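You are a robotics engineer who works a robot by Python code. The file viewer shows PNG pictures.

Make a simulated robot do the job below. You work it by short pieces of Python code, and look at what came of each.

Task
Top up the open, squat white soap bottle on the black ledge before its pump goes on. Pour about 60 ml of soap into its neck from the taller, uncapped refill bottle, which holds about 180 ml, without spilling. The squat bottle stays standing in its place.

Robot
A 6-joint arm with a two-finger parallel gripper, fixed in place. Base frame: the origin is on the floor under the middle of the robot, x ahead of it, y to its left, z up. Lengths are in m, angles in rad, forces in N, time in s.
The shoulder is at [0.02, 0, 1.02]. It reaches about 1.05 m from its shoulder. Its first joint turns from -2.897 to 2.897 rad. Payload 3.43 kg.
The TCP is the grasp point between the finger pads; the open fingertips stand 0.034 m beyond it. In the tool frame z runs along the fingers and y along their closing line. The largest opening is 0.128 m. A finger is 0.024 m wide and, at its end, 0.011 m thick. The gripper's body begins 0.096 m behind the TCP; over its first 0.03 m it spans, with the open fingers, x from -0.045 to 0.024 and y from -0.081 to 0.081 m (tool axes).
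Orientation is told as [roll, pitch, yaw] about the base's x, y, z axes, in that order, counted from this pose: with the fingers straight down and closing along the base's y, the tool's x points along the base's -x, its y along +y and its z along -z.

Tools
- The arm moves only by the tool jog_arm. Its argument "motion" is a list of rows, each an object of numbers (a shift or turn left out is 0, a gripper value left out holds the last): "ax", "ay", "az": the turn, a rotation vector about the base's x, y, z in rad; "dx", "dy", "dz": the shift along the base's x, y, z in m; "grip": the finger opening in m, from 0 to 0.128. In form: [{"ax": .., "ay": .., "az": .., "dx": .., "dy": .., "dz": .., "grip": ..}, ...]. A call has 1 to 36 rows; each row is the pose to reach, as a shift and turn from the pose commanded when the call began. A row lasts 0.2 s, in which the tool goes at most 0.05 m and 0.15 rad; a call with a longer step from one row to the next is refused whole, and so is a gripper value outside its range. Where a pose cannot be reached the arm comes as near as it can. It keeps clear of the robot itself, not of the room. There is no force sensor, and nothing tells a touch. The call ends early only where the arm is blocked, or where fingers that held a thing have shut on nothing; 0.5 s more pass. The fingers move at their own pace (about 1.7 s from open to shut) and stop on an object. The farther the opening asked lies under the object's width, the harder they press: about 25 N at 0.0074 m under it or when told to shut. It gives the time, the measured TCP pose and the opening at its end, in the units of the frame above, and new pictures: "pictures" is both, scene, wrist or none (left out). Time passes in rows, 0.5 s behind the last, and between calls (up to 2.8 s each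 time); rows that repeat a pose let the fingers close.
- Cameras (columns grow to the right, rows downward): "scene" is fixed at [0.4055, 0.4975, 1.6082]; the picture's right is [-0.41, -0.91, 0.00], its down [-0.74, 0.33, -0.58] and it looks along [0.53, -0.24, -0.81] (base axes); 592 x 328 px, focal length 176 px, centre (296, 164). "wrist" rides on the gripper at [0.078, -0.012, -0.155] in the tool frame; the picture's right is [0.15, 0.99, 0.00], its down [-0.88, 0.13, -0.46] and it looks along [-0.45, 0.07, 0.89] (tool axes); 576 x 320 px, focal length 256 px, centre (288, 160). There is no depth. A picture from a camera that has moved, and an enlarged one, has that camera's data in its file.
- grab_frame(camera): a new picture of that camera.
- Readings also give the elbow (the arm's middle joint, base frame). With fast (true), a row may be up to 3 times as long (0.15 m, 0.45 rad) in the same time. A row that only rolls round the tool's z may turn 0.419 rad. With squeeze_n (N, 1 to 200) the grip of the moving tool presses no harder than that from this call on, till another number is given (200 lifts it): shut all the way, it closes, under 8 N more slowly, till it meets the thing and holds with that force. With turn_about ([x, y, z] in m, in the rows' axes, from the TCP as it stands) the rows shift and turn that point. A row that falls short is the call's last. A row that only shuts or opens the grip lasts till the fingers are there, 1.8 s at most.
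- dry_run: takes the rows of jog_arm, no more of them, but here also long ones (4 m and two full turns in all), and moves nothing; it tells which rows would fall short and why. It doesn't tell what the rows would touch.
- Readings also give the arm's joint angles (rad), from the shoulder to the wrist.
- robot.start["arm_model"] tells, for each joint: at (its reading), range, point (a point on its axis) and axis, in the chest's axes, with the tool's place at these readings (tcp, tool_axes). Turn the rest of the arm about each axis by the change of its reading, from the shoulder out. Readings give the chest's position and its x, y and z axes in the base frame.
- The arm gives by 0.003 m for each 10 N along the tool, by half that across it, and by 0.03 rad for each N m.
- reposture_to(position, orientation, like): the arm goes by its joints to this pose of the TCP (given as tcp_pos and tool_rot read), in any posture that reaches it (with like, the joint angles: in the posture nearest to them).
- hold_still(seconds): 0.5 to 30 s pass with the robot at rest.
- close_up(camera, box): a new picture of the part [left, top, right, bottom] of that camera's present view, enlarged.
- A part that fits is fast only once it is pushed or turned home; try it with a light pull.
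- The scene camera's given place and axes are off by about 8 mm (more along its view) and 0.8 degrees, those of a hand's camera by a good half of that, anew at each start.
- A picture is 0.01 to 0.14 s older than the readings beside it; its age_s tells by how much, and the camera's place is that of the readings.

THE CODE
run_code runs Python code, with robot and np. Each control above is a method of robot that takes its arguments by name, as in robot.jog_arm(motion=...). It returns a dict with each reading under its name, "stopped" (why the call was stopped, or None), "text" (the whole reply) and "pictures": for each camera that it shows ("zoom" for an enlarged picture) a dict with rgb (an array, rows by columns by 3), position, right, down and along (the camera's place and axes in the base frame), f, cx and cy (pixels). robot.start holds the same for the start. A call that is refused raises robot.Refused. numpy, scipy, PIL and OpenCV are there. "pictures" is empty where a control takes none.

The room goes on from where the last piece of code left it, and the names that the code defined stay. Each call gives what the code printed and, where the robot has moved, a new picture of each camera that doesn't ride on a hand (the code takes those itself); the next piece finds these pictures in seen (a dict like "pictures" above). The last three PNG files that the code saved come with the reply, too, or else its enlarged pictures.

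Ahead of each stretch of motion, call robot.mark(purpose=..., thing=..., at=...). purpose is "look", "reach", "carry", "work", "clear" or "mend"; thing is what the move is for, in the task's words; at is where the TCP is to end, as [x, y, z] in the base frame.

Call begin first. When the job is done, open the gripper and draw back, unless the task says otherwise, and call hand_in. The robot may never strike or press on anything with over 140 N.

Request:
begin()

```text
The code runs in /workdir/runs/start0.
time: 0.0
tcp_pos: [0.3219, 0.2004, 1.3306]
tool_rot: [-0.001, -0.001, 0.0]
finger_gap: 0.1278
joint angles: [-0.59, -0.12, 0.0, 1.375, 0.0, 1.885, 0.59]
elbow: [0.0148, -0.0058, 1.4197]
chest position: [-0.0003, 0.0006, 1.0191]
chest axes: [[1.0, -0.0002, -0.0002], [0.0002, 1.0, 0.0], [0.0002, 0.0, 1.0]]
at 0 s; pictures: scene
```

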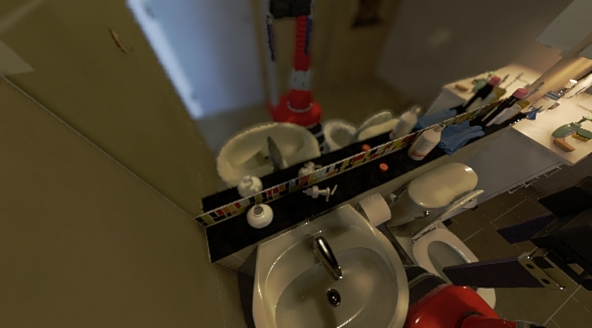

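```python
from PIL import Image
print(robot.start.keys())
print(robot.start['text'])
print(robot.start['arm_model'])
def save(p,name,scale=1):
    im=Image.fromarray(p['rgb'])
    if scale!=1: im=im.resize((int(im.width*scale),int(im.height*scale)),Image.LANCZOS)
    im.save(name)
def info(p):
    return {k:v for k,v in p.items() if k!='rgb'}, p['rgb'].shape
r=robot.grab_frame(camera='scene'); S0=r['pictures']['scene']; print(info(S0)); save(S0,'scene.png',2.5)
r=robot.grab_frame(camera='wrist'); W0=r['pictures']['wrist']; print(info(W0)); save(W0,'wrist.png',2)
r=robot.close_up(camera='scene',box=[220,150,360,250]); Z=r['pictures']['zoom']; print(info(Z)); save(Z,'z1.png',2)
```

```text
dict_keys(['stopped', 'text', 'time', 'tcp_pos', 'tool_rot', 'finger_gap', 'joint angles', 'elbow', 'chest position', 'chest axes', 'pictures', 'arm_model'])
time: 0.0
tcp_pos: [0.3219, 0.2004, 1.3306]
tool_rot: [-0.001, -0.001, 0.0]
finger_gap: 0.1278
joint angles: [-0.59, -0.12, 0.0, 1.375, 0.0, 1.885, 0.59]
elbow: [0.0148, -0.0058, 1.4197]
chest position: [-0.0003, 0.0006, 1.0191]
chest axes: [[1.0, -0.0002, -0.0002], [0.0002, 1.0, 0.0], [0.0002, 0.0, 1.0]]
{'at': [-0.58957, -0.11973, 0.0, 1.37602, 0.0, 1.88513, 0.58975], 'range': [[-2.86234, 2.86234], [-1.46608, 2.05949], [0.0, 0.0], [0.03491, 2.56563], [-2.86234, 2.86234], [-2.00713, 2.00713], [-3.00197, 3.00197]], 'point': [[0.0199, 0.0, -0.1735], [0.0198, 0.0, 0.0015], [0.008, -0.008, 0.1201], [0.0133, -0.0044, 0.4018], [0.1046, 0.0567, 0.4797], [0.3204, 0.2011, 0.5641], [0.3204, 0.2011, 0.4941]], 'axis': [[0.0002, 0.0, -1.0], [-0.5561, 0.8311, -0.0001], [0.0, 0.0, 0.0], [-0.5561, 0.8311, -0.0001], [0.7903, 0.5288, 0.3094], [-0.556, 0.8312, -0.0001], [0.0002, 0.0, -1.0]], 'slides': [False, False, False, False, False, False, False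], 'tcp': [0.3204, 0.2011, 0.3131], 'tool_axes': [[-1.0, 0.0002, -0.0002], [0.0002, 1.0, 0.0], [0.0002, 0.0, -1.0]]}
({'position': array([0.4055, 0.4975, 1.6082]), 'right': array([-0.409 , -0.9125,  0.    ]), 'down': array([-0.7431,  0.333 , -0.5805]), 'along': array([ 0.5297, -0.2374, -0.8143]), 'f': 175.9, 'cx': 296.0, 'cy': 164.0, 'age_s': 0.082}, (328, 592, 3))
({'position': array([0.2424, 0.189 , 1.4857]), 'right': array([-1.472e-01,  9.891e-01,  2.000e-04]), 'down': array([0.8801, 0.1308, 0.4563]), 'along': array([ 0.4514,  0.0674, -0.8899]), 'f': 255.9, 'cx': 288.0, 'cy': 160.0, 'age_s': 0.05}, (320, 576, 3))
({'position': array([0.4055, 0.4975, 1.6082]), 'right': array([-0.409 , -0.9125,  0.    ]), 'down': array([-0.7431,  0.333 , -0.5805]), 'along': array([ 0.5297, -0.2374, -0.8143]), 'f': 576.8, 'cx': 315.7, 'cy': 45.9, 'age_s': 0.082}, (328, 592, 3))
at 0 s; pictures: scene.png, wrist.png, z1.png
```

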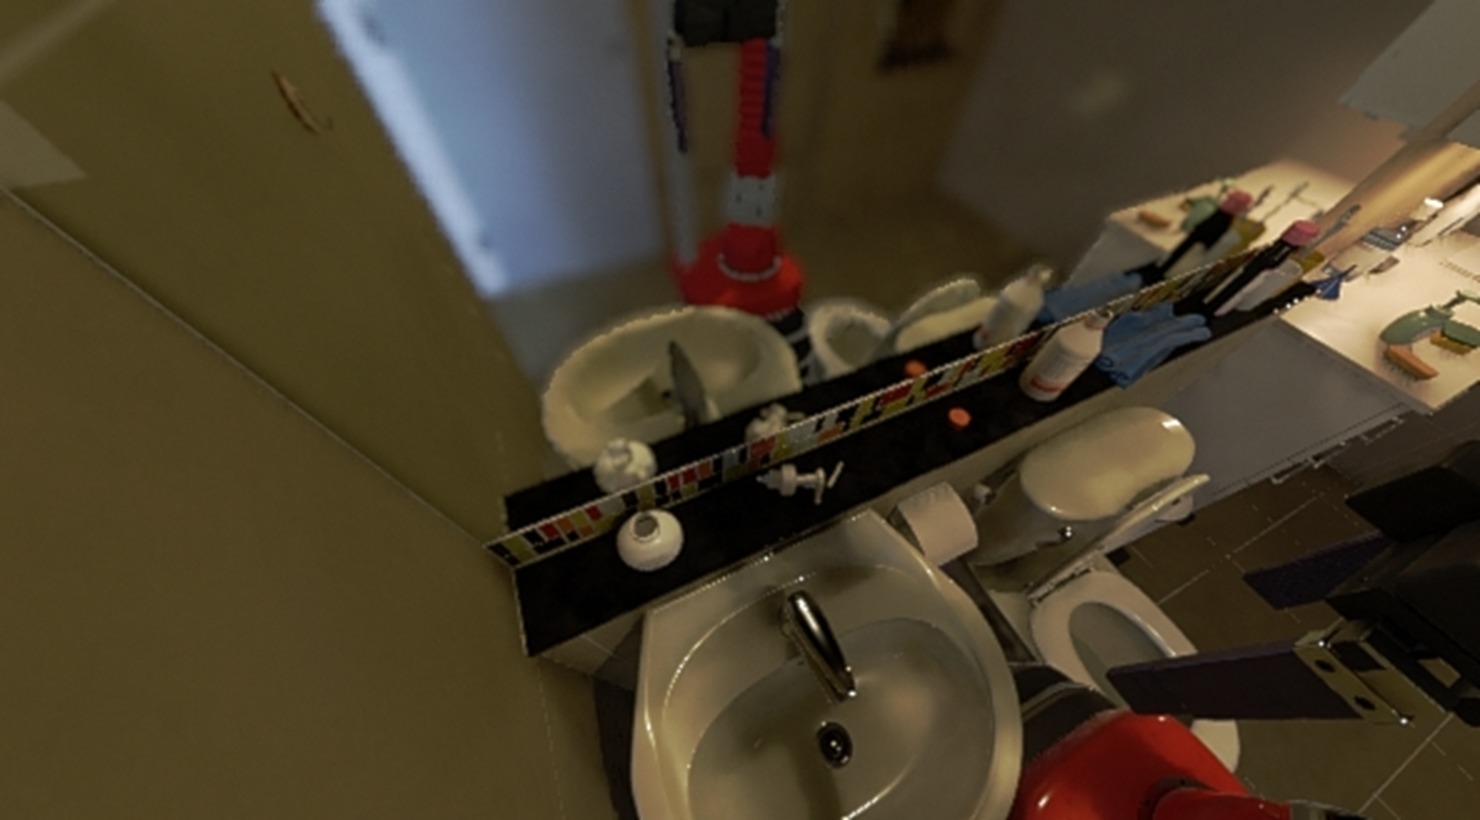

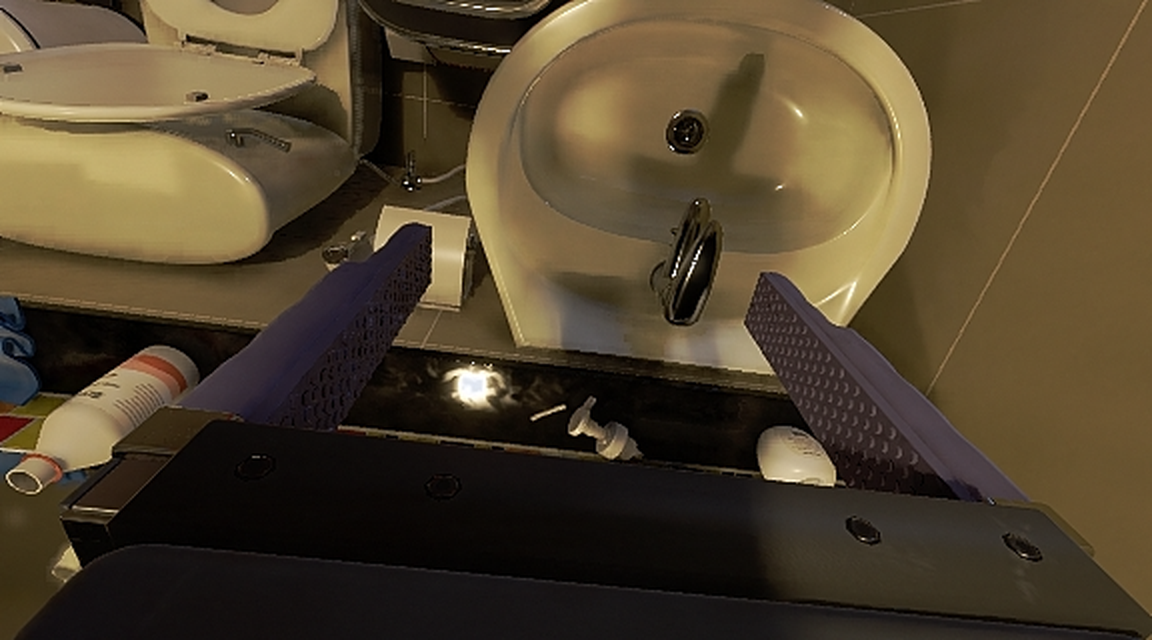

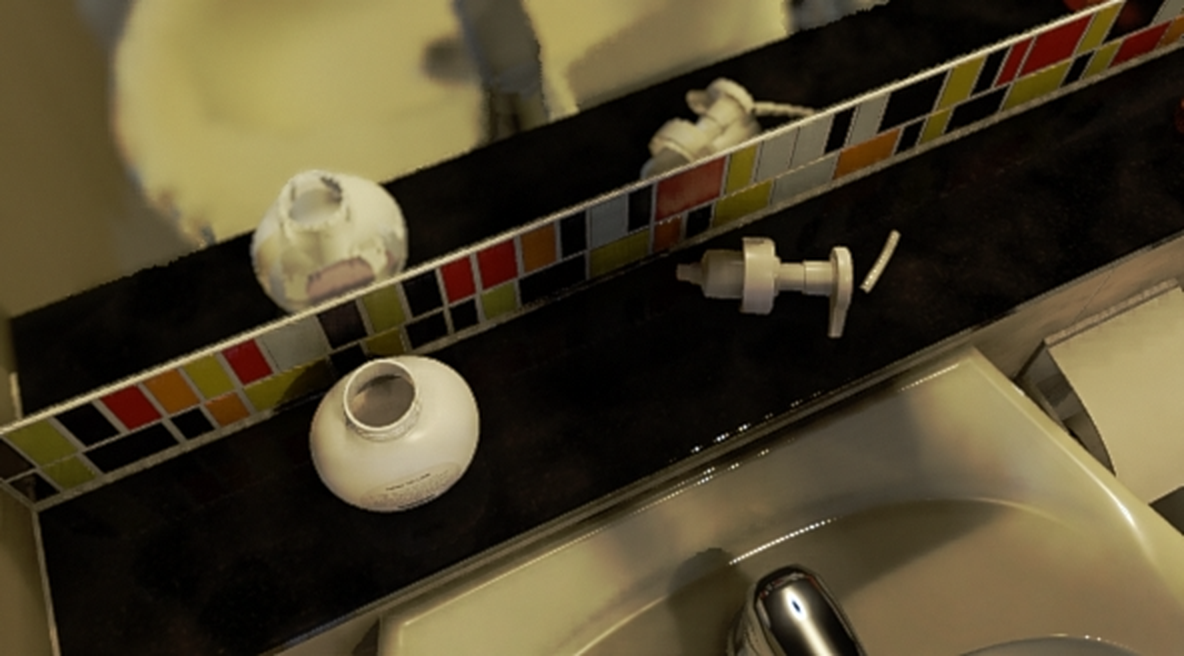

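```python
def zoom(cam,box,name,scale=2):
    r=robot.close_up(camera=cam,box=box); Z=r['pictures']['zoom']; save(Z,name,scale); return Z
ZS1=zoom('scene',[380,110,480,166],'a.png')
ZS2=zoom('scene',[210,186,310,242],'b.png')
ZW1=zoom('wrist',[0,165,153,250],'c.png')
for z in (ZS1,ZS2,ZW1): print(info(z))
```

```text
({'position': array([0.4055, 0.4975, 1.6082]), 'right': array([-0.409 , -0.9125,  0.    ]), 'down': array([-0.7431,  0.333 , -0.5805]), 'along': array([ 0.5297, -0.2374, -0.8143]), 'f': 1030.1, 'cx': -488.9, 'cy': 316.3, 'age_s': 0.082}, (328, 592, 3))
({'position': array([0.4055, 0.4975, 1.6082]), 'right': array([-0.409 , -0.9125,  0.    ]), 'down': array([-0.7431,  0.333 , -0.5805]), 'along': array([ 0.5297, -0.2374, -0.8143]), 'f': 1030.1, 'cx': 506.9, 'cy': -128.9, 'age_s': 0.082}, (328, 592, 3))
({'position': array([0.2424, 0.189 , 1.4857]), 'right': array([-1.472e-01,  9.891e-01,  2.000e-04]), 'down': array([0.8801, 0.1308, 0.4563]), 'along': array([ 0.4514,  0.0674, -0.8899]), 'f': 963.3, 'cx': 1084.2, 'cy': -18.8, 'age_s': 0.05}, (320, 576, 3))
at 0 s; pictures: a.png, b.png, c.png
```

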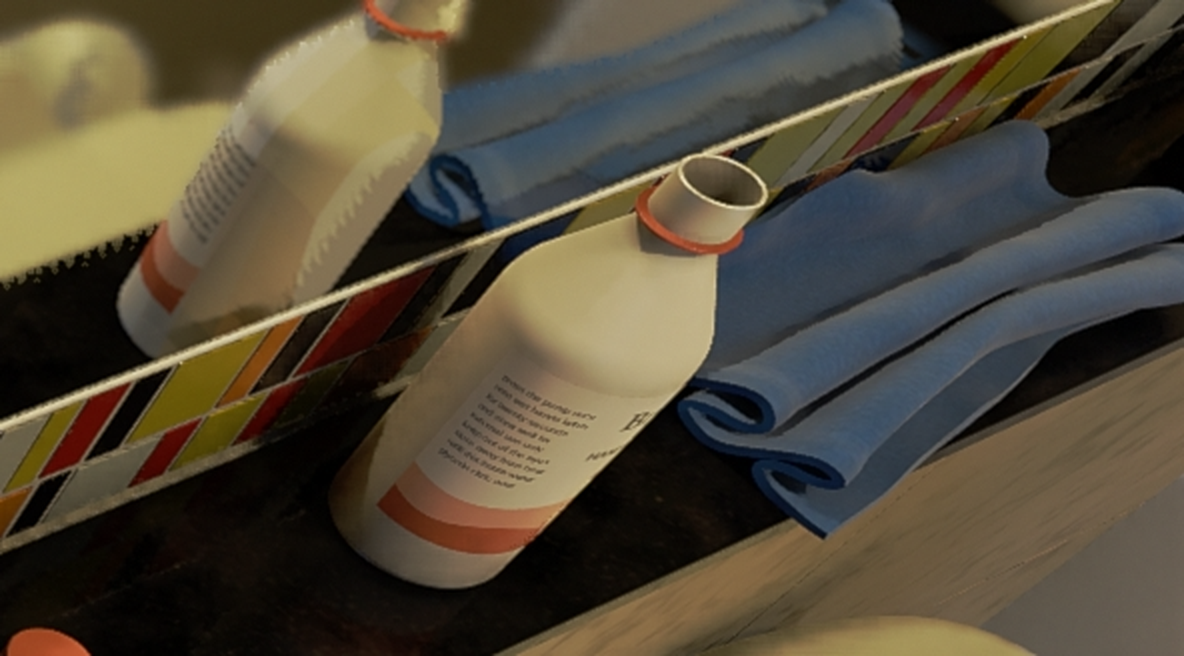

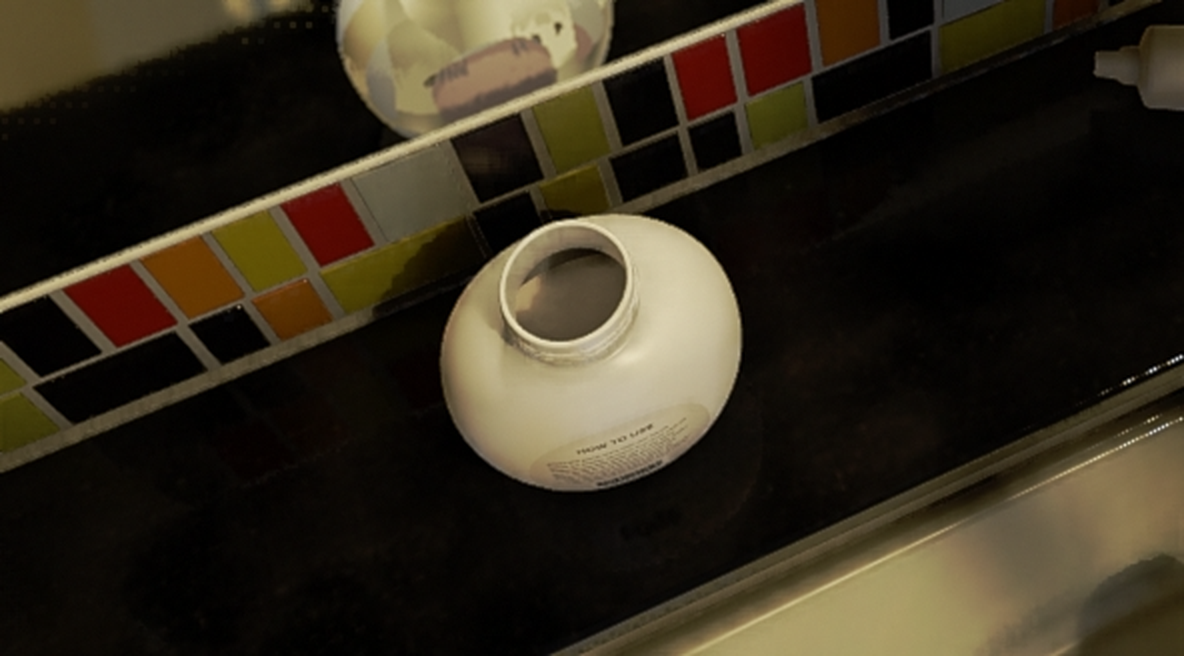

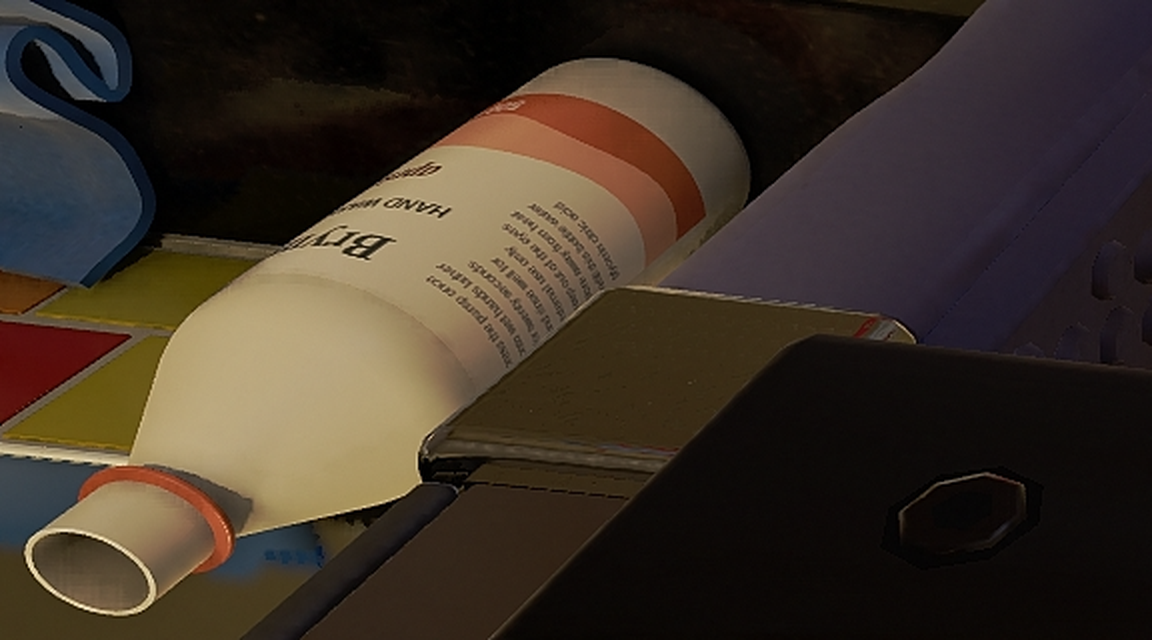

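```python
def ray(p,u,v):
    d=p['along']+p['right']*(u-p['cx'])/p['f']+p['down']*(v-p['cy'])/p['f']
    return np.array(p['position']),d/np.linalg.norm(d)
def tri(*obs):
    A=np.zeros((3,3));b=np.zeros(3);rs=[]
    for p,u,v in obs:
        o,d=ray(p,u,v);M=np.eye(3)-np.outer(d,d);A+=M;b+=M@o;rs.append((o,d))
    x=np.linalg.solve(A,b)
    return x,[round(float(np.linalg.norm(np.cross(x-o,d))),4) for o,d in rs]
def onz(p,u,v,z):
    o,d=ray(p,u,v);return o+d*(z-o[2])/d[2]
def proj(p,X):
    X=np.array(X)-p['position'];z=X@p['along']
    return np.stack([p['cx']+p['f']*(X@p['right'])/z,p['cy']+p['f']*(X@p['down'])/z],-1)
np.set_printoptions(precision=4,suppress=True)
print('mouth',tri((ZS1,723/2,181/2),(ZW1,91/2,571/2)))
ZW2=zoom('wrist',[250,175,430,275],'c.png')
ZS3=zoom('scene',[270,165,370,221],'a.png')
ZW3=zoom('wrist',[350,200,450,256],'b.png')
```

```text
mouth (array([ 0.6572, -0.2563,  1.1298]), [0.0073, 0.0073])
at 0 s; pictures: c.png, a.png, b.png
```

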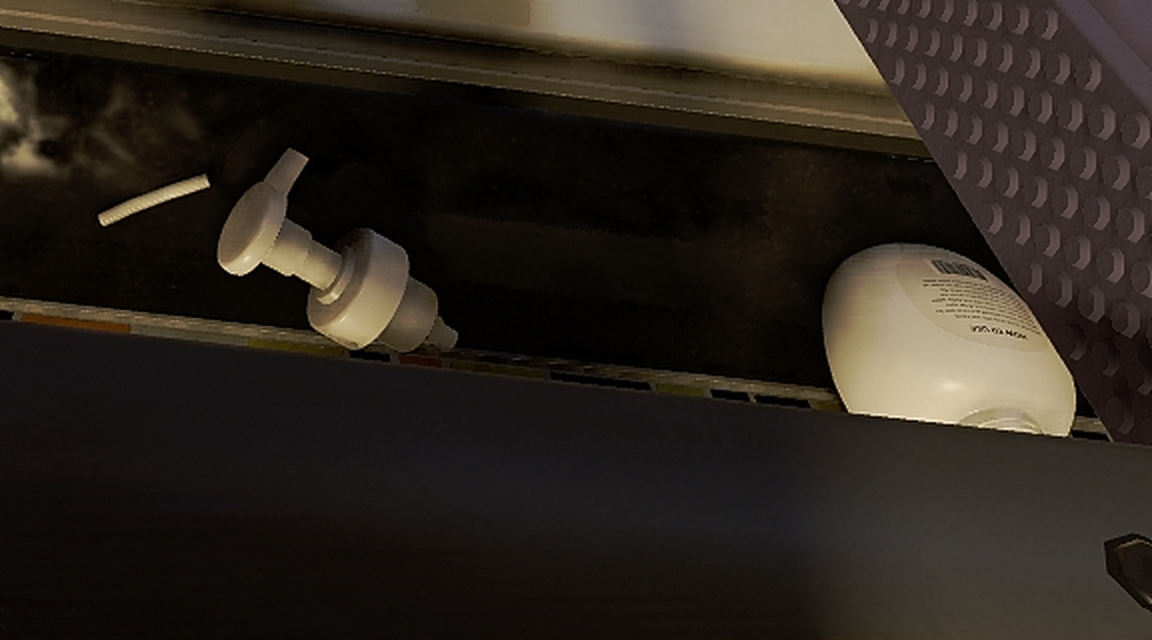

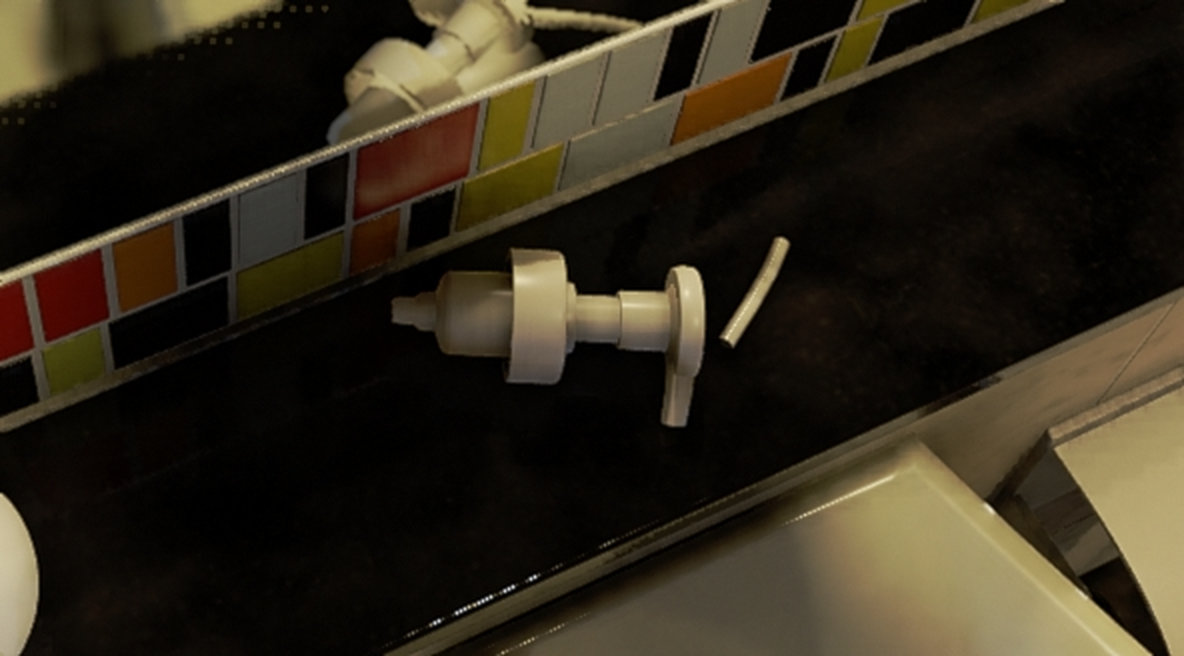

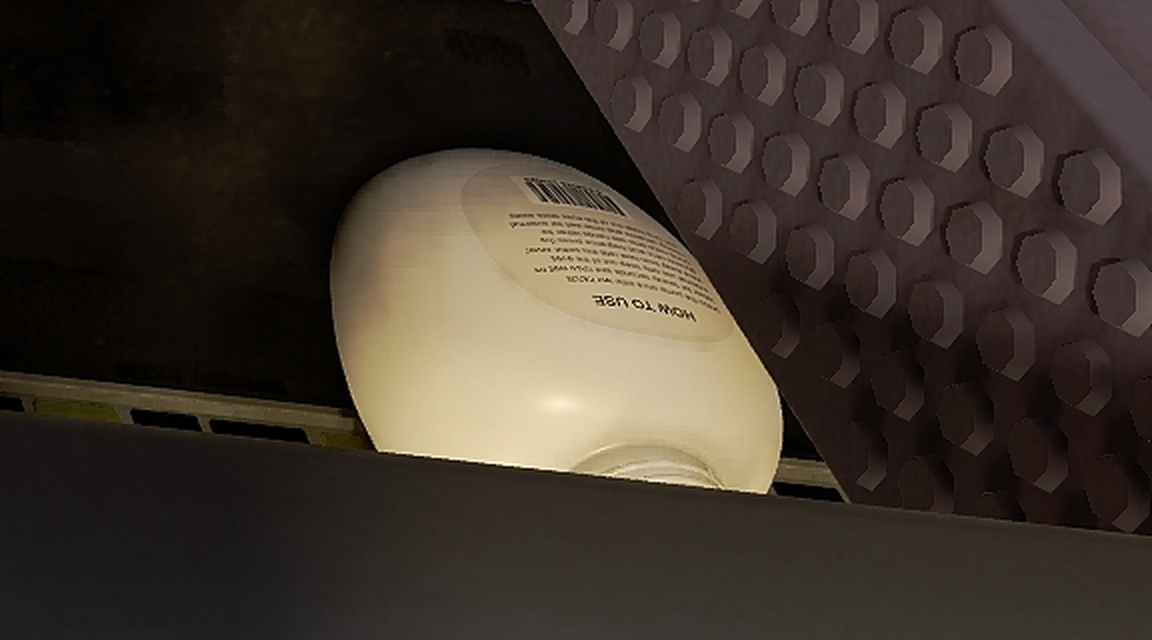

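```python
pairs={
'tube_far':((ZS3,782,240),(ZW2,101,220)),
'tube_near':((ZS3,727,343),(ZW2,208,180)),
'nozzle':((ZS3,674,425),(ZW2,299,153)),
'pumptail':((ZS3,392,310),(ZW2,456,340)),
'H':((ZS2,579,453),(ZW3,694,317)),
'E':((ZS2,653,426),(ZW3,594,299)),
'mouth':((ZS1,723,181),(ZW1,91,571)),
}
for k,(a,b) in pairs.items():
    print(k,tri((a[0],a[1]/2,a[2]/2),(b[0],b[1]/2,b[2]/2)))
print('drain',tri((S0,834/2.5,744/2.5),(W0,686/2,131/2)))
ZS4=zoom('scene',[420,200,592,300],'a.png')
ZS5=zoom('scene',[280,200,420,320],'b.png')
ZW4=zoom('wrist',[170,40,420,180],'c.png')
```

```text
tube_far (array([0.6639, 0.1946, 0.9501]), [0.0019, 0.0019])
tube_near (array([0.636 , 0.2347, 0.9523]), [0.0019, 0.0019])
nozzle (array([0.6159, 0.2681, 0.9551]), [0.0016, 0.0016])
pumptail (array([0.6839, 0.3424, 0.9759]), [0.0007, 0.0007])
H (array([0.6147, 0.538 , 1.019 ]), [0.0004, 0.0004])
E (array([0.6138, 0.5166, 1.018 ]), [0.0005, 0.0005])
mouth (array([ 0.6572, -0.2563,  1.1298]), [0.0073, 0.0073])
drain (array([0.3149, 0.365 , 0.6806]), [0.0004, 0.0004])
at 0 s; pictures: a.png, b.png, c.png
```

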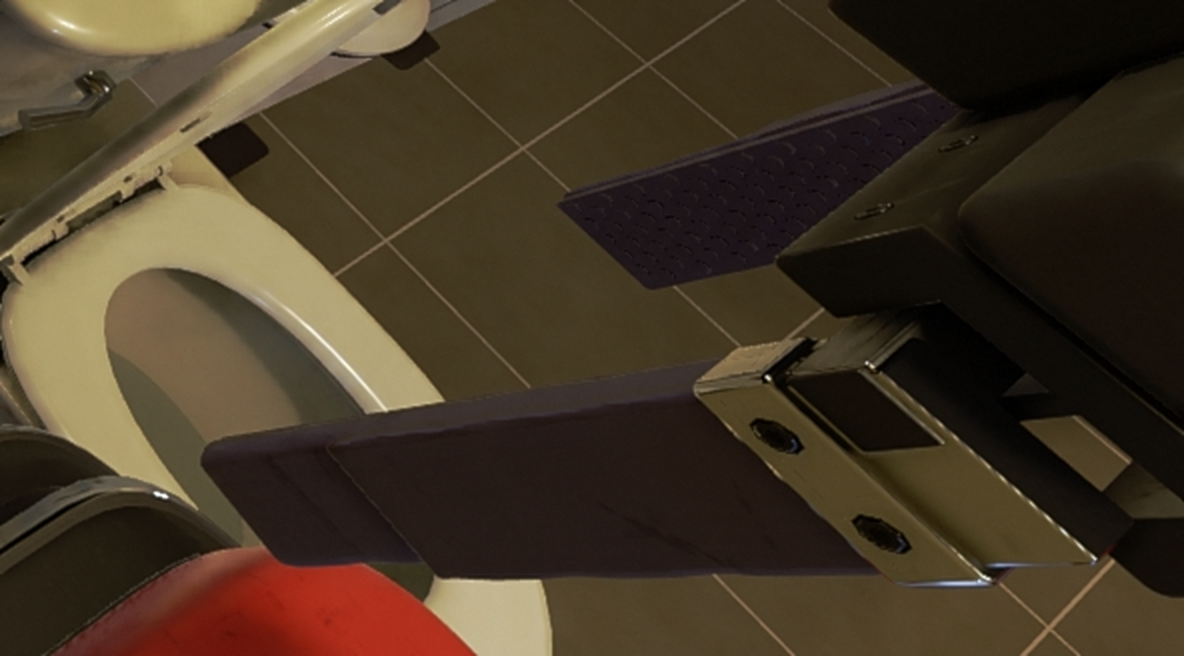

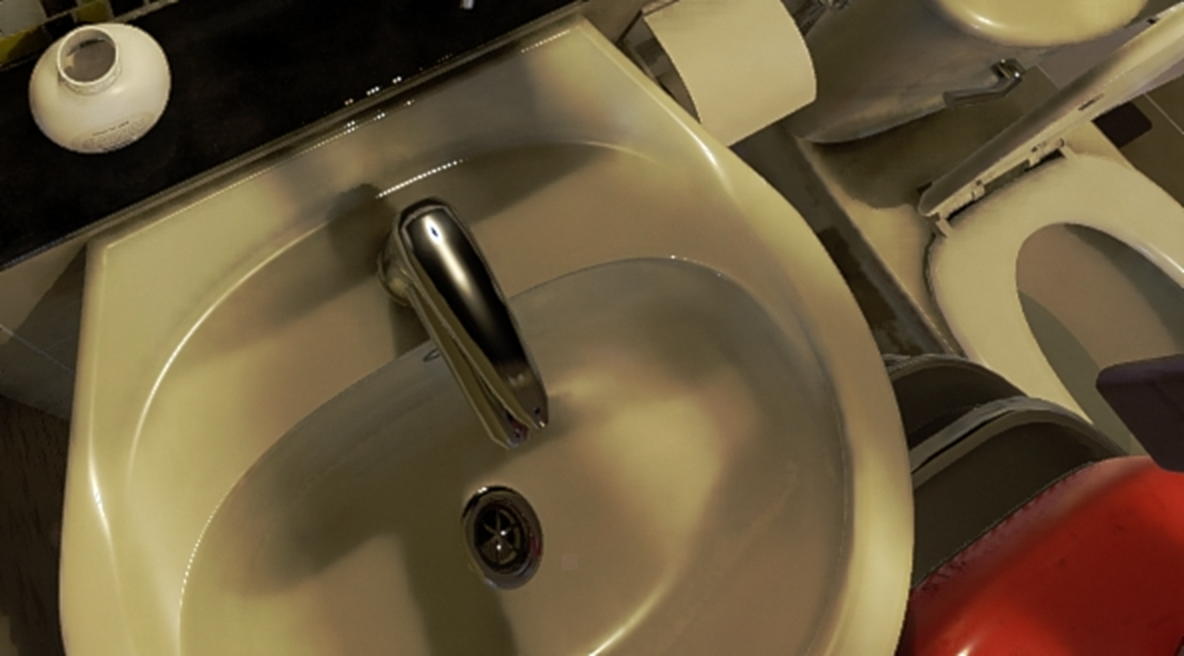

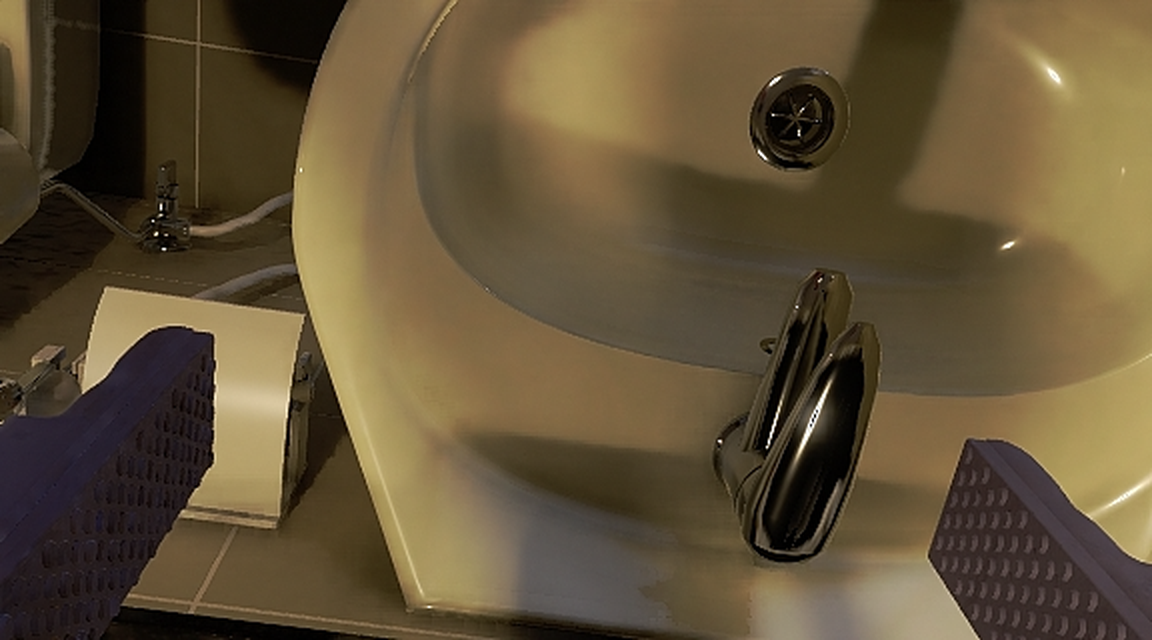

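```python
zl=0.95
for n,(p,u,v) in {'back1':(ZS2,0,468),'back2':(ZS2,1100,25),'back3':(ZS3,1060,2),'back4':(ZS1,0,550),'back5':(ZS1,1184,75),
 'front1':(ZS2,560,650),'front2':(ZS3,1184,285),'front3':(ZS1,500,654),'front4':(ZS1,1184,335),
 'botL':(ZS1,332,500),'botR':(ZS1,490,580),'botF':(ZS1,390,575),
 'wback':(ZW2,0,300),'wback2':(ZW3,340,410),'wback3':(ZW1,200,238),'wbot':(ZW1,560,68),'wbot2':(ZW1,750,180),'wbot3':(ZW1,680,80)}.items():
    print(n,onz(p,u/2,v/2,zl))
print('corner back',onz(S0,515/2.5,570/2.5,zl),'corner front',onz(S0,528/2.5,656/2.5,zl))
print('tap lever tip',tri((ZS5,540/2,425/2),(ZW4,862/2,325/2)))
print('tap back',tri((ZS5,430/2,200/2),(ZW4,785/2,560/2)))
print('tap spout',tri((ZS5,518/2,443/2),(ZW4,828/2,270/2)))
print('cap',onz(S0,959/2.5,418/2.5,0.96))
for z in (1.04,1.05,1.06,1.07):
    print(z,onz(ZS2,566/2,284/2,z), np.linalg.norm(onz(ZS2,500/2,292/2,z)-onz(ZS2,633/2,276/2,z)))
for n,(u,v) in {'l':(441,380),'r':(742,320)}.items(): print(onz(ZS2,u/2,v/2,1.015))
```

```text
back1 [0.7086 0.71   0.95  ]
back2 [0.7078 0.3283 0.95  ]
back3 [0.708  0.0414 0.95  ]
back4 [ 0.7095 -0.0715  0.95  ]
back5 [ 0.7076 -0.7895  0.95  ]
front1 [0.5853 0.5654 0.95  ]
front2 [0.5882 0.0751 0.95  ]
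front3 [ 0.5889 -0.2154  0.95  ]
front4 [ 0.5928 -0.6226  0.95  ]
botL [ 0.6745 -0.2132  0.95  ]
botR [ 0.6173 -0.2402  0.95  ]
botF [ 0.6355 -0.2056  0.95  ]
wback [0.7138 0.1561 0.95  ]
wback2 [0.7109 0.5151 0.95  ]
wback3 [ 0.715  -0.4114  0.95  ]
wbot [ 0.6279 -0.2762  0.95  ]
wbot2 [ 0.6635 -0.2237  0.95  ]
wbot3 [ 0.6269 -0.2389  0.95  ]
corner back [0.7063 0.7226 0.95  ] corner front [0.5853 0.7222 0.95  ]
tap lever tip (array([0.3752, 0.3585, 0.9532]), [0.0004, 0.0004])
tap back (array([0.5088, 0.3555, 0.9412]), [0.0023, 0.0023])
tap spout (array([0.3693, 0.359 , 0.8714]), [0.0001, 0.0001])
cap [ 0.6511 -0.0414  0.96  ]
1.04 [0.6542 0.526  1.04  ] 0.03763548226243822
1.05 [0.6498 0.5255 1.05  ] 0.0369731189702448
1.06 [0.6454 0.525  1.06  ] 0.036310755678051164
1.07 [0.641  0.5245 1.07  ] 0.035648392385857604
[0.6522 0.5688 1.015 ]
[0.6333 0.4832 1.015 ]
at 0 s; pictures: none, as the robot has not moved
```

```python
from scipy.spatial.transform import Rotation as Ro, Slerp
from scipy.optimize import least_squares
AM=robot.start['arm_model']; CH=np.array(robot.start['chest position'])
q0=np.array(AM['at']); PT=np.array(AM['point']); AX=np.array(AM['axis']); RG=np.array(AM['range'])
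def fk(q,allp=False):
    R=np.eye(3);t=np.zeros(3);pts=[]
    for i in range(7):
        pts.append(R@PT[i]+t+CH)
        if i==2: continue
        Ri=Ro.from_rotvec(AX[i]/np.linalg.norm(AX[i])*(q[i]-q0[i])).as_matrix()
        t=t+R@(PT[i]-Ri@PT[i]);R=R@Ri
    p=R@np.array(AM['tcp'])+t+CH; Rt=R@np.array(AM['tool_axes']).T
    return (p,Rt,np.array(pts)) if allp else (p,Rt)
idx=[0,1,3,4,5,6]
def ik(p,R,qs):
    def f(x):
        q=np.zeros(7);q[idx]=x;pp,RR=fk(q)
        return np.r_[pp-p,0.3*Ro.from_matrix(RR@R.T).as_rotvec()]
    s=least_squares(f,np.array(qs)[idx]);q=np.zeros(7);q[idx]=s.x
    return q,np.linalg.norm(s.fun)
R00=np.diag([-1.,1,-1])
def rpy2R(r): return Ro.from_euler('xyz',r).as_matrix()@R00
def R2rpy(R): return Ro.from_matrix(R@R00.T).as_euler('xyz')
def rot(ax,deg): return Ro.from_euler(ax,deg,degrees=True).as_matrix()
Rup=np.array([[0,0,1],[0,-1,0],[1,0,0.]]).T
print(fk(q0))
for pitch in (0,15,25):
  Rg=rot('y',pitch)@Rup
  for seed in ([0.6,0.5,0,2,0.6,-1,2.8],[0.6,0.5,0,2,-0.6,-1,-2.8],[0.6,0.5,0,2,2.5,1,0],[0.6,0.5,0,2,-2.5,1,0]):
    q,e=ik(np.array([.65,-.256,1.05]),Rg,seed);print('pitch',pitch,'grasp',q,round(e,4))
    for y in np.linspace(-.256,.43,15): q,e=ik(np.array([.63,y,1.10]),Rg,q)
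    print('   arrive',q)
    for a in np.linspace(0,88,10): q,e=ik(np.array([.65,.44,1.08]),rot('x',-a)@Rg,q)
    print('   pour',q)
```

```text
(array([0.3201, 0.2017, 1.3322]), array([[-1.    ,  0.0002,  0.0002],
       [ 0.0002,  1.    ,  0.    ],
       [-0.0002,  0.    , -1.    ]]))
pitch 0 grasp [ 0.5945  0.4378  0.      2.1257 -0.6791 -1.101   3.492 ] 0.0
   arrive [-0.8737  0.5354  0.      1.7805  1.0546 -1.0794  2.4482]
   pour [-0.8583  0.6064  0.      1.7165  1.0378 -1.0731  0.9257]
pitch 0 grasp [ 0.5945  0.4378  0.      2.1257 -0.6791 -1.101  -2.7912] 0.0
   arrive [-0.8737  0.5354  0.      1.7805  1.0546 -1.0794 -3.835 ]
   pour [-0.8583  0.6064  0.      1.7165  1.0378 -1.0731 -5.3575]
pitch 0 grasp [0.5947 0.4378 0.     2.1261 2.4625 1.1012 0.35  ] 0.0
   arrive [-0.874   0.5354  0.      1.7806  4.1965  1.0795 -0.6936]
   pour [-0.8586  0.6065  0.      1.7166  4.1797  1.0733 -2.2161]
pitch 0 grasp [ 0.5947  0.4378  0.      2.1261 -3.8207  1.1012  0.35  ] 0.0
   arrive [-0.874   0.5354  0.      1.7806 -2.0867  1.0795 -0.6936]
   pour [-0.8586  0.6065  0.      1.7166 -2.1035  1.0733 -2.2161]
pitch 15 grasp [ 0.5842  0.3259  0.      2.078  -0.9007 -0.7473  3.7189] 0.0
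   arrive [-0.8621  0.4586  0.      1.7163  1.3768 -0.8441  2.1517]
   pour [-0.9148  0.7194  0.      1.5027  1.3312 -1.2546  0.7217]
pitch 15 grasp [ 0.5842  0.3259  0.      2.078  -0.9007 -0.7473 -2.5642] 0.0
   arrive [-0.8621  0.4586  0.      1.7163  1.3768 -0.8441 -4.1315]
   pour [-0.9148  0.7194  0.      1.5027  1.3312 -1.2546 -5.5614]
pitch 15 grasp [0.5845 0.3259 0.     2.0783 2.2411 0.7475 0.5768] 0.0
   arrive [-0.8624  0.4587  0.      1.7163  4.5189  0.8442 -0.9902]
   pour [-0.9151  0.7195  0.      1.5027  4.4731  1.2547 -2.4201]
pitch 15 grasp [ 0.5845  0.3259  0.      2.0783 -4.0421  0.7475  0.5768] 0.0
   arrive [-0.8624  0.4587  0.      1.7163 -1.7643  0.8442 -0.9902]
   pour [-0.9151  0.7195  0.      1.5027 -1.8101  1.2547 -2.4201]
pitch 25 grasp [ 0.5669  0.2843  0.      2.0096 -1.2004 -0.5492  4.0224] 0.0
   arrive [-0.8423  0.4355  0.      1.6393  1.6867 -0.749   1.8559]
   pour [-0.9343  0.8151  0.      1.3202  1.4754 -1.3939  0.6032]
pitch 25 grasp [ 0.5669  0.2843  0.      2.0096 -1.2004 -0.5492 -2.2608] 0.0
   arrive [-0.8423  0.4355  0.      1.6393  1.6867 -0.749  -4.4273]
   pour [-0.9343  0.8151  0.      1.3202  1.4754 -1.3939 -5.68  ]
pitch 25 grasp [0.5672 0.2843 0.     2.0099 1.9415 0.5494 0.8801] 0.0
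   arrive [-0.8426  0.4356  0.      1.6392  4.8288  0.7491 -1.2862]
   pour [-0.9346  0.8151  0.      1.3201  4.6171  1.394  -2.5387]
pitch 25 grasp [ 0.5672  0.2843  0.      2.0099 -4.3417  0.5494  0.8801] 0.0
   arrive [-0.8426  0.4356  0.      1.6392 -1.4544  0.7491 -1.2862]
   pour [-0.9346  0.8151  0.      1.3201 -1.666   1.394  -2.5387]
at 0 s; pictures: none, as the robot has not moved
```

```python
ZN0=zoom('scene',[243,201,275,219],'a.png')
im=ZN0['rgb'].astype(float)
Image.fromarray(np.clip((im/255)**0.8*255*1.5,0,255).astype(np.uint8)).resize((1184,656),Image.LANCZOS).save('a.png')
ZW5=zoom('wrist',[20,168,116,222],'b.png')
ZW6=zoom('wrist',[0,200,96,254],'c.png')
print(info(ZN0))
```

```text
({'position': array([0.4055, 0.4975, 1.6082]), 'right': array([-0.409 , -0.9125,  0.    ]), 'down': array([-0.7431,  0.333 , -0.5805]), 'along': array([ 0.5297, -0.2374, -0.8143]), 'f': 2813.9, 'cx': 888.0, 'cy': -572.0, 'age_s': 0.082}, (328, 592, 3))
at 0 s; pictures: a.png, b.png, c.png
```

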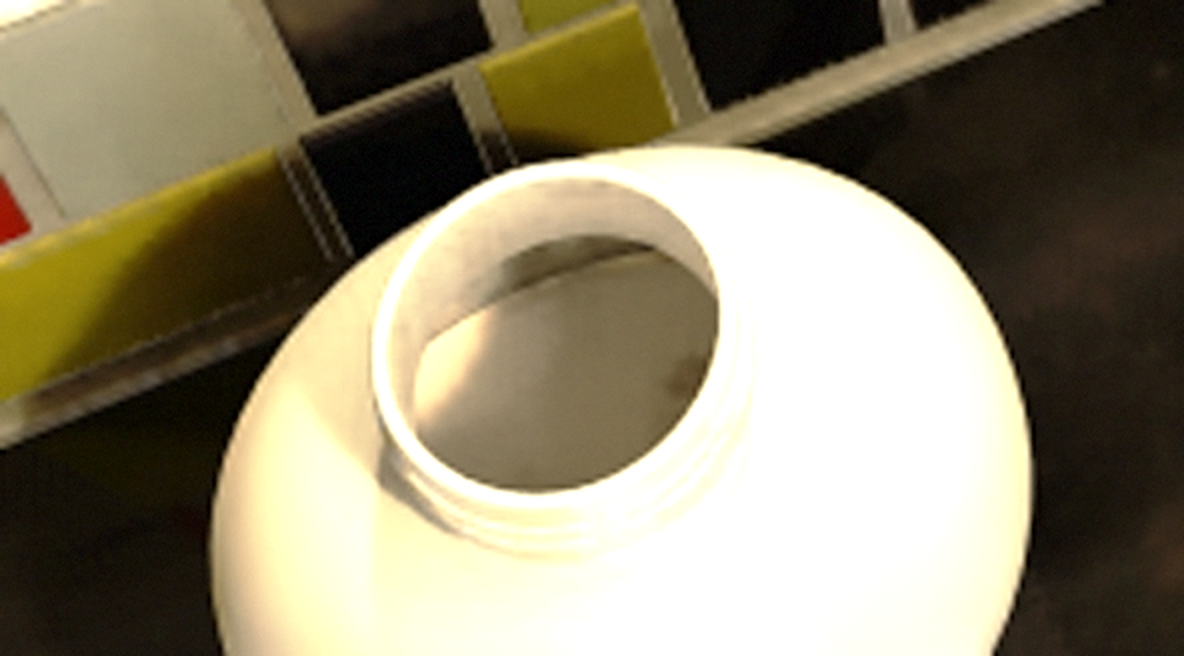

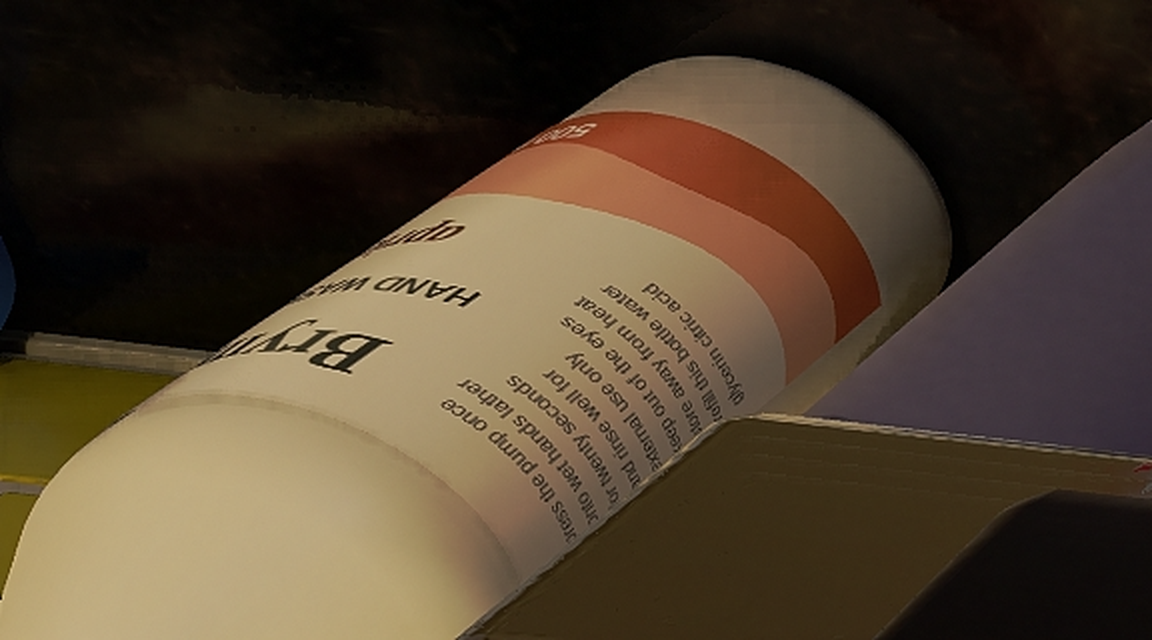

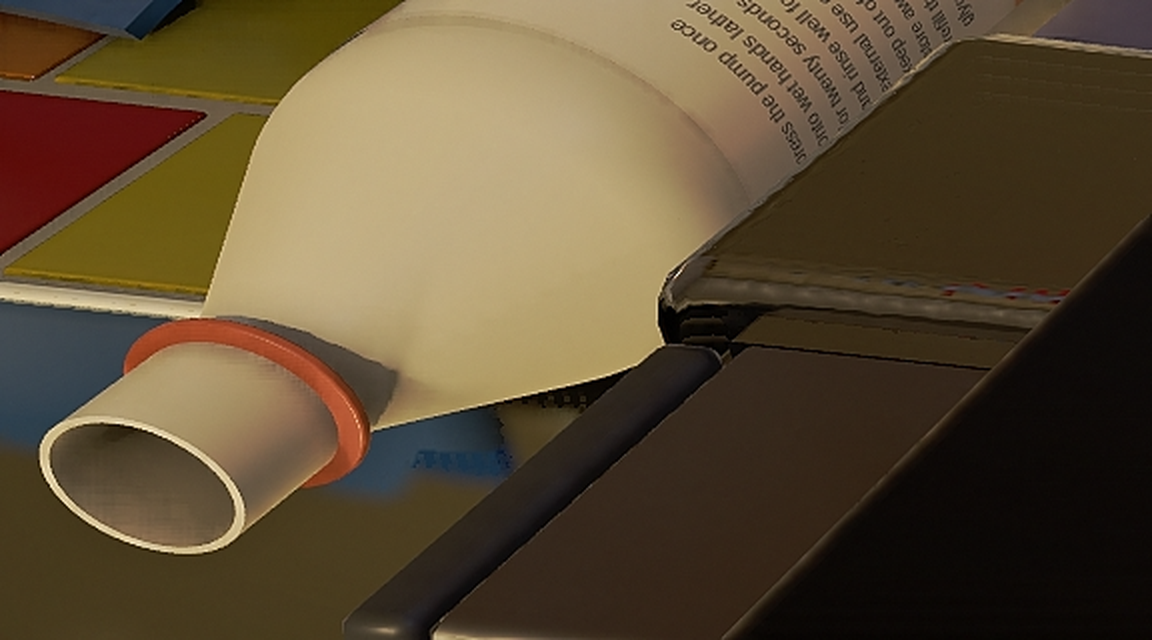

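```python
def corr(p,c):
    # c: 3 shift (camera axes), 3 rotvec (camera axes)
    B=np.array([p['right'],p['down'],p['along']]).T
    B2=B@Ro.from_rotvec(c[3:6]).as_matrix()
    q=dict(p);q['position']=p['position']+B@c[:3];q['right'],q['down'],q['along']=B2.T
    return q
def isS(p): return abs(p['position'][2]-1.6082)<1e-3 and abs(p['position'][1]-.4975)<1e-3
T0=np.array(robot.start['tcp_pos']);RT0=rpy2R(robot.start['tool_rot'])
tracks={k:[(a[0],a[1]/2,a[2]/2),(b[0],b[1]/2,b[2]/2)] for k,(a,b) in pairs.items()}
tracks['drain']=[(ZS5,499/2,540/2),(ZW4,797/2,120/2)]
tracks['press']=[(ZS1,502/2,377/2),(ZW5,573/2,543/2)]
tracks['acid']=[(ZS1,515/2,487/2),(ZW5,645/2,285/2)]
tracks['redcorner']=[(ZS1,378/2,505/2),(ZW5,881/2,305/2)]
known=[(ZS4,558/2,205/2,T0+RT0@[-.012,-.064,.034]),(ZS4,652/2,289/2,T0+RT0@[.012,-.064,.034]),
(ZW4,213/2,335/2,T0+RT0@[.012,-.064,.034]),(ZW4,213/2,462/2,T0+RT0@[-.012,-.064,.034]),
(ZW4,967/2,440/2,T0+RT0@[.012,.064,.034]),(ZW4,929/2,553/2,T0+RT0@[-.012,.064,.034])]
for p,u,v,X in known: print(proj(p,X),u,v,p['f'])
def BA(tracks,known,extra=None,sig=0.001):
    ks=list(tracks);X0=np.array([tri(*tracks[k])[0] for k in ks])
    def f(x):
        cs,cw=x[:6],x[6:12];X=x[12:].reshape(-1,3);r=[cs[:3]/[.005,.005,.008],cs[3:]/.009,cw[:3]/[.003,.003,.005],cw[3:]/.005]
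        for k,Xk in zip(ks,X):
            for p,u,v in tracks[k]:
                r.append((proj(corr(p,cs if isS(p) else cw),Xk)-[u,v])/p['f']/sig)
        for p,u,v,Xk in known:
            r.append((proj(corr(p,cs if isS(p) else cw),Xk)-[u,v])/p['f']/0.008)
        if extra: r.append(extra(dict(zip(ks,X)),cs,cw))
        return np.concatenate(r)
    s=least_squares(f,np.r_[np.zeros(12),X0.ravel()]);C=np.linalg.inv(s.jac.T@s.jac);sd=np.sqrt(np.diag(C))
    print('cost',s.cost,len(s.fun)-len(s.x));print('cs',s.x[:6],sd[:6]);print('cw',s.x[6:12],sd[6:12])
    for i,k in enumerate(ks): print(k,s.x[12+3*i:15+3*i],sd[12+3*i:15+3*i])
    return s.x[:6],s.x[6:12],dict(zip(ks,s.x[12:].reshape(-1,3)))
cs,cw,XX=BA(tracks,known)
def axdist(p,u,v,c):
    o,d=ray(p,u,v);t=((c[:2]-o[:2])@d[:2])/(d[:2]@d[:2]);X=o+t*d
    return round(float(np.linalg.norm(X[:2]-c[:2])),4),round(float(X[2]),4)
m=XX['mouth']
print([axdist(corr(ZS1,cs),u/2,v/2,m) for u,v in [(340,475),(420,373),(500,272),(505,568),(600,468),(705,360)]])
print([axdist(corr(ZW5,cw),u/2,v/2,m) for u,v in [(630,74),(450,196),(140,405),(70,462),(930,305)]])
print(onz(corr(ZW1,cw),100,119,XX['tube_far'][2]-.002),onz(corr(ZS1,cs),0,275,XX['tube_far'][2]-.002))
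for pitch in (10,15,20,25):
  for yaw in (-24,-27,-30):
    Rg=rot('z',yaw)@rot('y',pitch)@Rup
    q,e=ik(np.array([.645,-.252,1.05]),Rg,[0.3,0.5,0,2,0.1,-.5,3]);q2,e=ik(np.array([.645,-.252,1.05])-0.1*Rg[:,2],Rg,q)
    print(pitch,yaw,q,q2)
```

```text
[307.5339  99.5407] 279.0 102.5 576.8
[357.3077 144.7528] 326.0 144.5 576.8
[ 86.0777 173.2745] 106.5 167.5 584.9
[ 85.8054 238.5866] 106.5 231.0 584.9
[457.1995 225.4617] 483.5 220.0 584.9
[438.2508 285.4872] 464.5 276.5 584.9
cost 11.048978672404688 23
cs [ 0.0036  0.0028  0.0013  0.0121  0.0191 -0.0052] [0.0036 0.0024 0.0039 0.0046 0.0055 0.0044]
cw [-0.0078  0.0021  0.0008 -0.0003  0.001   0.0023] [0.0012 0.0011 0.0018 0.0043 0.0041 0.004 ]
tube_far [0.6524 0.1861 0.9721] [0.0053 0.0021 0.0067]
tube_near [0.6259 0.2249 0.9735] [0.0049 0.002  0.0066]
nozzle [0.6068 0.2573 0.9755] [0.0047 0.002  0.0066]
pumptail [0.6736 0.3294 0.9941] [0.0057 0.0026 0.0067]
H [0.6076 0.5204 1.0339] [0.005  0.0047 0.0066]
E [0.6068 0.4996 1.0329] [0.005  0.0044 0.0065]
mouth [ 0.6432 -0.2478  1.1506] [0.0052 0.0067 0.0047]
drain [0.3161 0.3528 0.718 ] [0.0027 0.0033 0.0116]
press [ 0.644  -0.2138  1.0698] [0.0054 0.0064 0.0058]
acid [ 0.6181 -0.2236  1.0314] [0.0053 0.0068 0.0066]
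redcorner [ 0.6471 -0.2126  0.994 ] [0.0058 0.0068 0.0073]
[(0.0334, 0.9719), (0.0344, 1.0316), (0.0351, 1.0846), (0.0341, 0.9745), (0.0335, 1.0343), (0.0335, 1.0919)]
[(0.0341, 0.97), (0.0341, 1.0142), (0.0342, 1.0779), (0.0331, 1.0917), (0.0341, 0.968)]
[ 0.6989 -0.395   0.9701] [ 0.7007 -0.0822  0.9701]
10 -24 [ 0.3636  0.2946  0.      2.2012  0.0798 -0.7518  3.0929] [ 0.3471  0.0624  0.      2.4637  0.1004 -0.7828  3.0828]
10 -27 [ 0.3336  0.2969  0.      2.1976  0.1981 -0.7574  3.0209] [ 0.2928  0.0672  0.      2.4577  0.2482 -0.7924  2.9969]
10 -30 [ 0.304   0.3012  0.      2.1909  0.3142 -0.7676  2.9507] [ 0.24    0.076   0.      2.4467  0.3907 -0.8094  2.9154]
15 -24 [ 0.3642  0.2619  0.      2.1753  0.0928 -0.6063  3.0795] [ 0.3485  0.008   0.      2.4214  0.1208 -0.5996  3.06  ]
15 -27 [ 0.3351  0.2642  0.      2.1718  0.2298 -0.6136  2.9881] [ 0.2963  0.0129  0.      2.4157  0.2967 -0.6131  2.9423]
15 -30 [ 0.3063  0.2686  0.      2.1653  0.3629 -0.627   2.9004] [ 0.2454  0.022   0.      2.4053  0.4625 -0.6368  2.8342]
20 -24 [ 0.3651  0.2371  0.      2.1416  0.114  -0.4609  3.0579] [ 0.3504 -0.0295  0.      2.3675  0.1578 -0.4221  3.021 ]
20 -27 [ 0.3371  0.2394  0.      2.1382  0.2808 -0.4708  2.9362] [ 0.3009 -0.0246  0.      2.3622  0.3824 -0.4413  2.8517]
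20 -30 [ 0.3096  0.2438  0.      2.132   0.4394 -0.4886  2.8225] [ 0.2527 -0.0157  0.      2.3524  0.5834 -0.4743  2.7054]
25 -24 [ 0.3661  0.2206  0.      2.1004  0.1543 -0.3169  3.0173] [ 0.3526 -0.0504  0.      2.3035  0.2429 -0.2523  2.9342]
25 -27 [ 0.3396  0.2229  0.      2.0972  0.3747 -0.3312  2.8415] [ 0.3065 -0.0458  0.      2.2986  0.5632 -0.2823  2.6667]
25 -30 [ 0.3135  0.2271  0.      2.0913  0.5734 -0.356   2.6872] [ 0.2613 -0.0373  0.      2.2896  0.8112 -0.3301  2.4712]
at 0 s; pictures: none, as the robot has not moved
```

```python
cmdP=np.array([0.3204,0.2011,1.3315]);cmdR=R00.copy()
def mkrows(poses,grips=None):
    rows=[];prev=np.zeros(3)
    for i,(p,R) in enumerate(poses):
        rv=Ro.from_matrix(R@cmdR.T).as_rotvec();n=np.linalg.norm(rv)
        if n>1e-6:
            alt=rv*(n-2*np.pi)/n
            if np.linalg.norm(alt-prev)<np.linalg.norm(rv-prev): rv=alt
        prev=rv;d=p-cmdP
        row=dict(dx=float(d[0]),dy=float(d[1]),dz=float(d[2]),ax=float(rv[0]),ay=float(rv[1]),az=float(rv[2]))
        if grips is not None and grips[i] is not None: row['grip']=float(grips[i])
        rows.append(row)
    return rows
def steps(poses):
    P=[(cmdP,cmdR)]+list(poses)
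    return max(np.linalg.norm(a[0]-b[0]) for a,b in zip(P,P[1:])),max(Ro.from_matrix(a[1]@b[1].T).magnitude() for a,b in zip(P,P[1:]))
LOG=[]
def go(poses,grips=None,pictures='wrist',quiet=False,**kw):
    global cmdP,cmdR,last
    if pictures: kw['pictures']=pictures
    r=robot.jog_arm(motion=mkrows(poses,grips),**kw)
    cmdP,cmdR=poses[-1][0].copy(),poses[-1][1].copy();last=r
    LOG.append((cmdP,cmdR,r))
    if not quiet or r['stopped']:
        print(r['text']);print('stopped',r['stopped'],'dP',np.array(r['tcp_pos'])-cmdP,'dR',Ro.from_matrix(rpy2R(r['tool_rot'])@cmdR.T).as_rotvec())
    return r
def ease(n,a=0.25):
    t=(np.arange(n*20)+.5)/(n*20);v=np.minimum(1,np.minimum(t,1-t)/a);v=np.sin(v*np.pi/2)**1.3
    s=np.cumsum(v);return (s/s[-1])[19::20]
Rg=rot('z',-27.5)@rot('y',20)@Rup
Ppre=np.array([.648,-.25,1.062])-0.125*Rg[:,2]
qpre,e=ik(Ppre,Rg,[0.3,0,0,2.3,.4,-.45,2.85]);print(Ppre,qpre,e)
path=[fk(q0+(qpre-q0)*s) for s in ease(31,0.2)]
print(steps(path))
for p,R in path[::3]: print(p,p+R[:,2]*.034)
print(robot.dry_run(motion=mkrows(path))['text'])
```

```text
[ 0.5438 -0.1958  1.1048] [ 0.2709 -0.1111  0.      2.3888  0.5248 -0.4     2.7241] 7.803766122374087e-09
(np.float64(0.029625261080828674), 0.14490855384870469)
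[0.3215 0.202  1.3311] [0.3216 0.2021 1.2971]
[0.3509 0.2072 1.3099] [0.3526 0.2095 1.276 ]
[0.4063 0.2086 1.2723] [0.4116 0.2145 1.2392]
[0.4624 0.1962 1.2375] [0.4722 0.2048 1.2061]
[0.5139 0.1676 1.2072] [0.5287 0.1773 1.1781]
[0.557  0.1218 1.181 ] [0.5769 0.1306 1.1548]
[0.5868 0.0595 1.1581] [0.6113 0.0652 1.1352]
[ 0.5984 -0.0162  1.138 ] [ 0.6263 -0.0156  1.1186]
[ 0.5873 -0.1     1.1207] [ 0.6168 -0.1061  1.1049]
[ 0.5578 -0.1725  1.1083] [ 0.5867 -0.1851  1.0956]
[ 0.5438 -0.1958  1.1048] [ 0.5721 -0.2105  1.0931]
every row is in reach
at 0 s; pictures: scene
```

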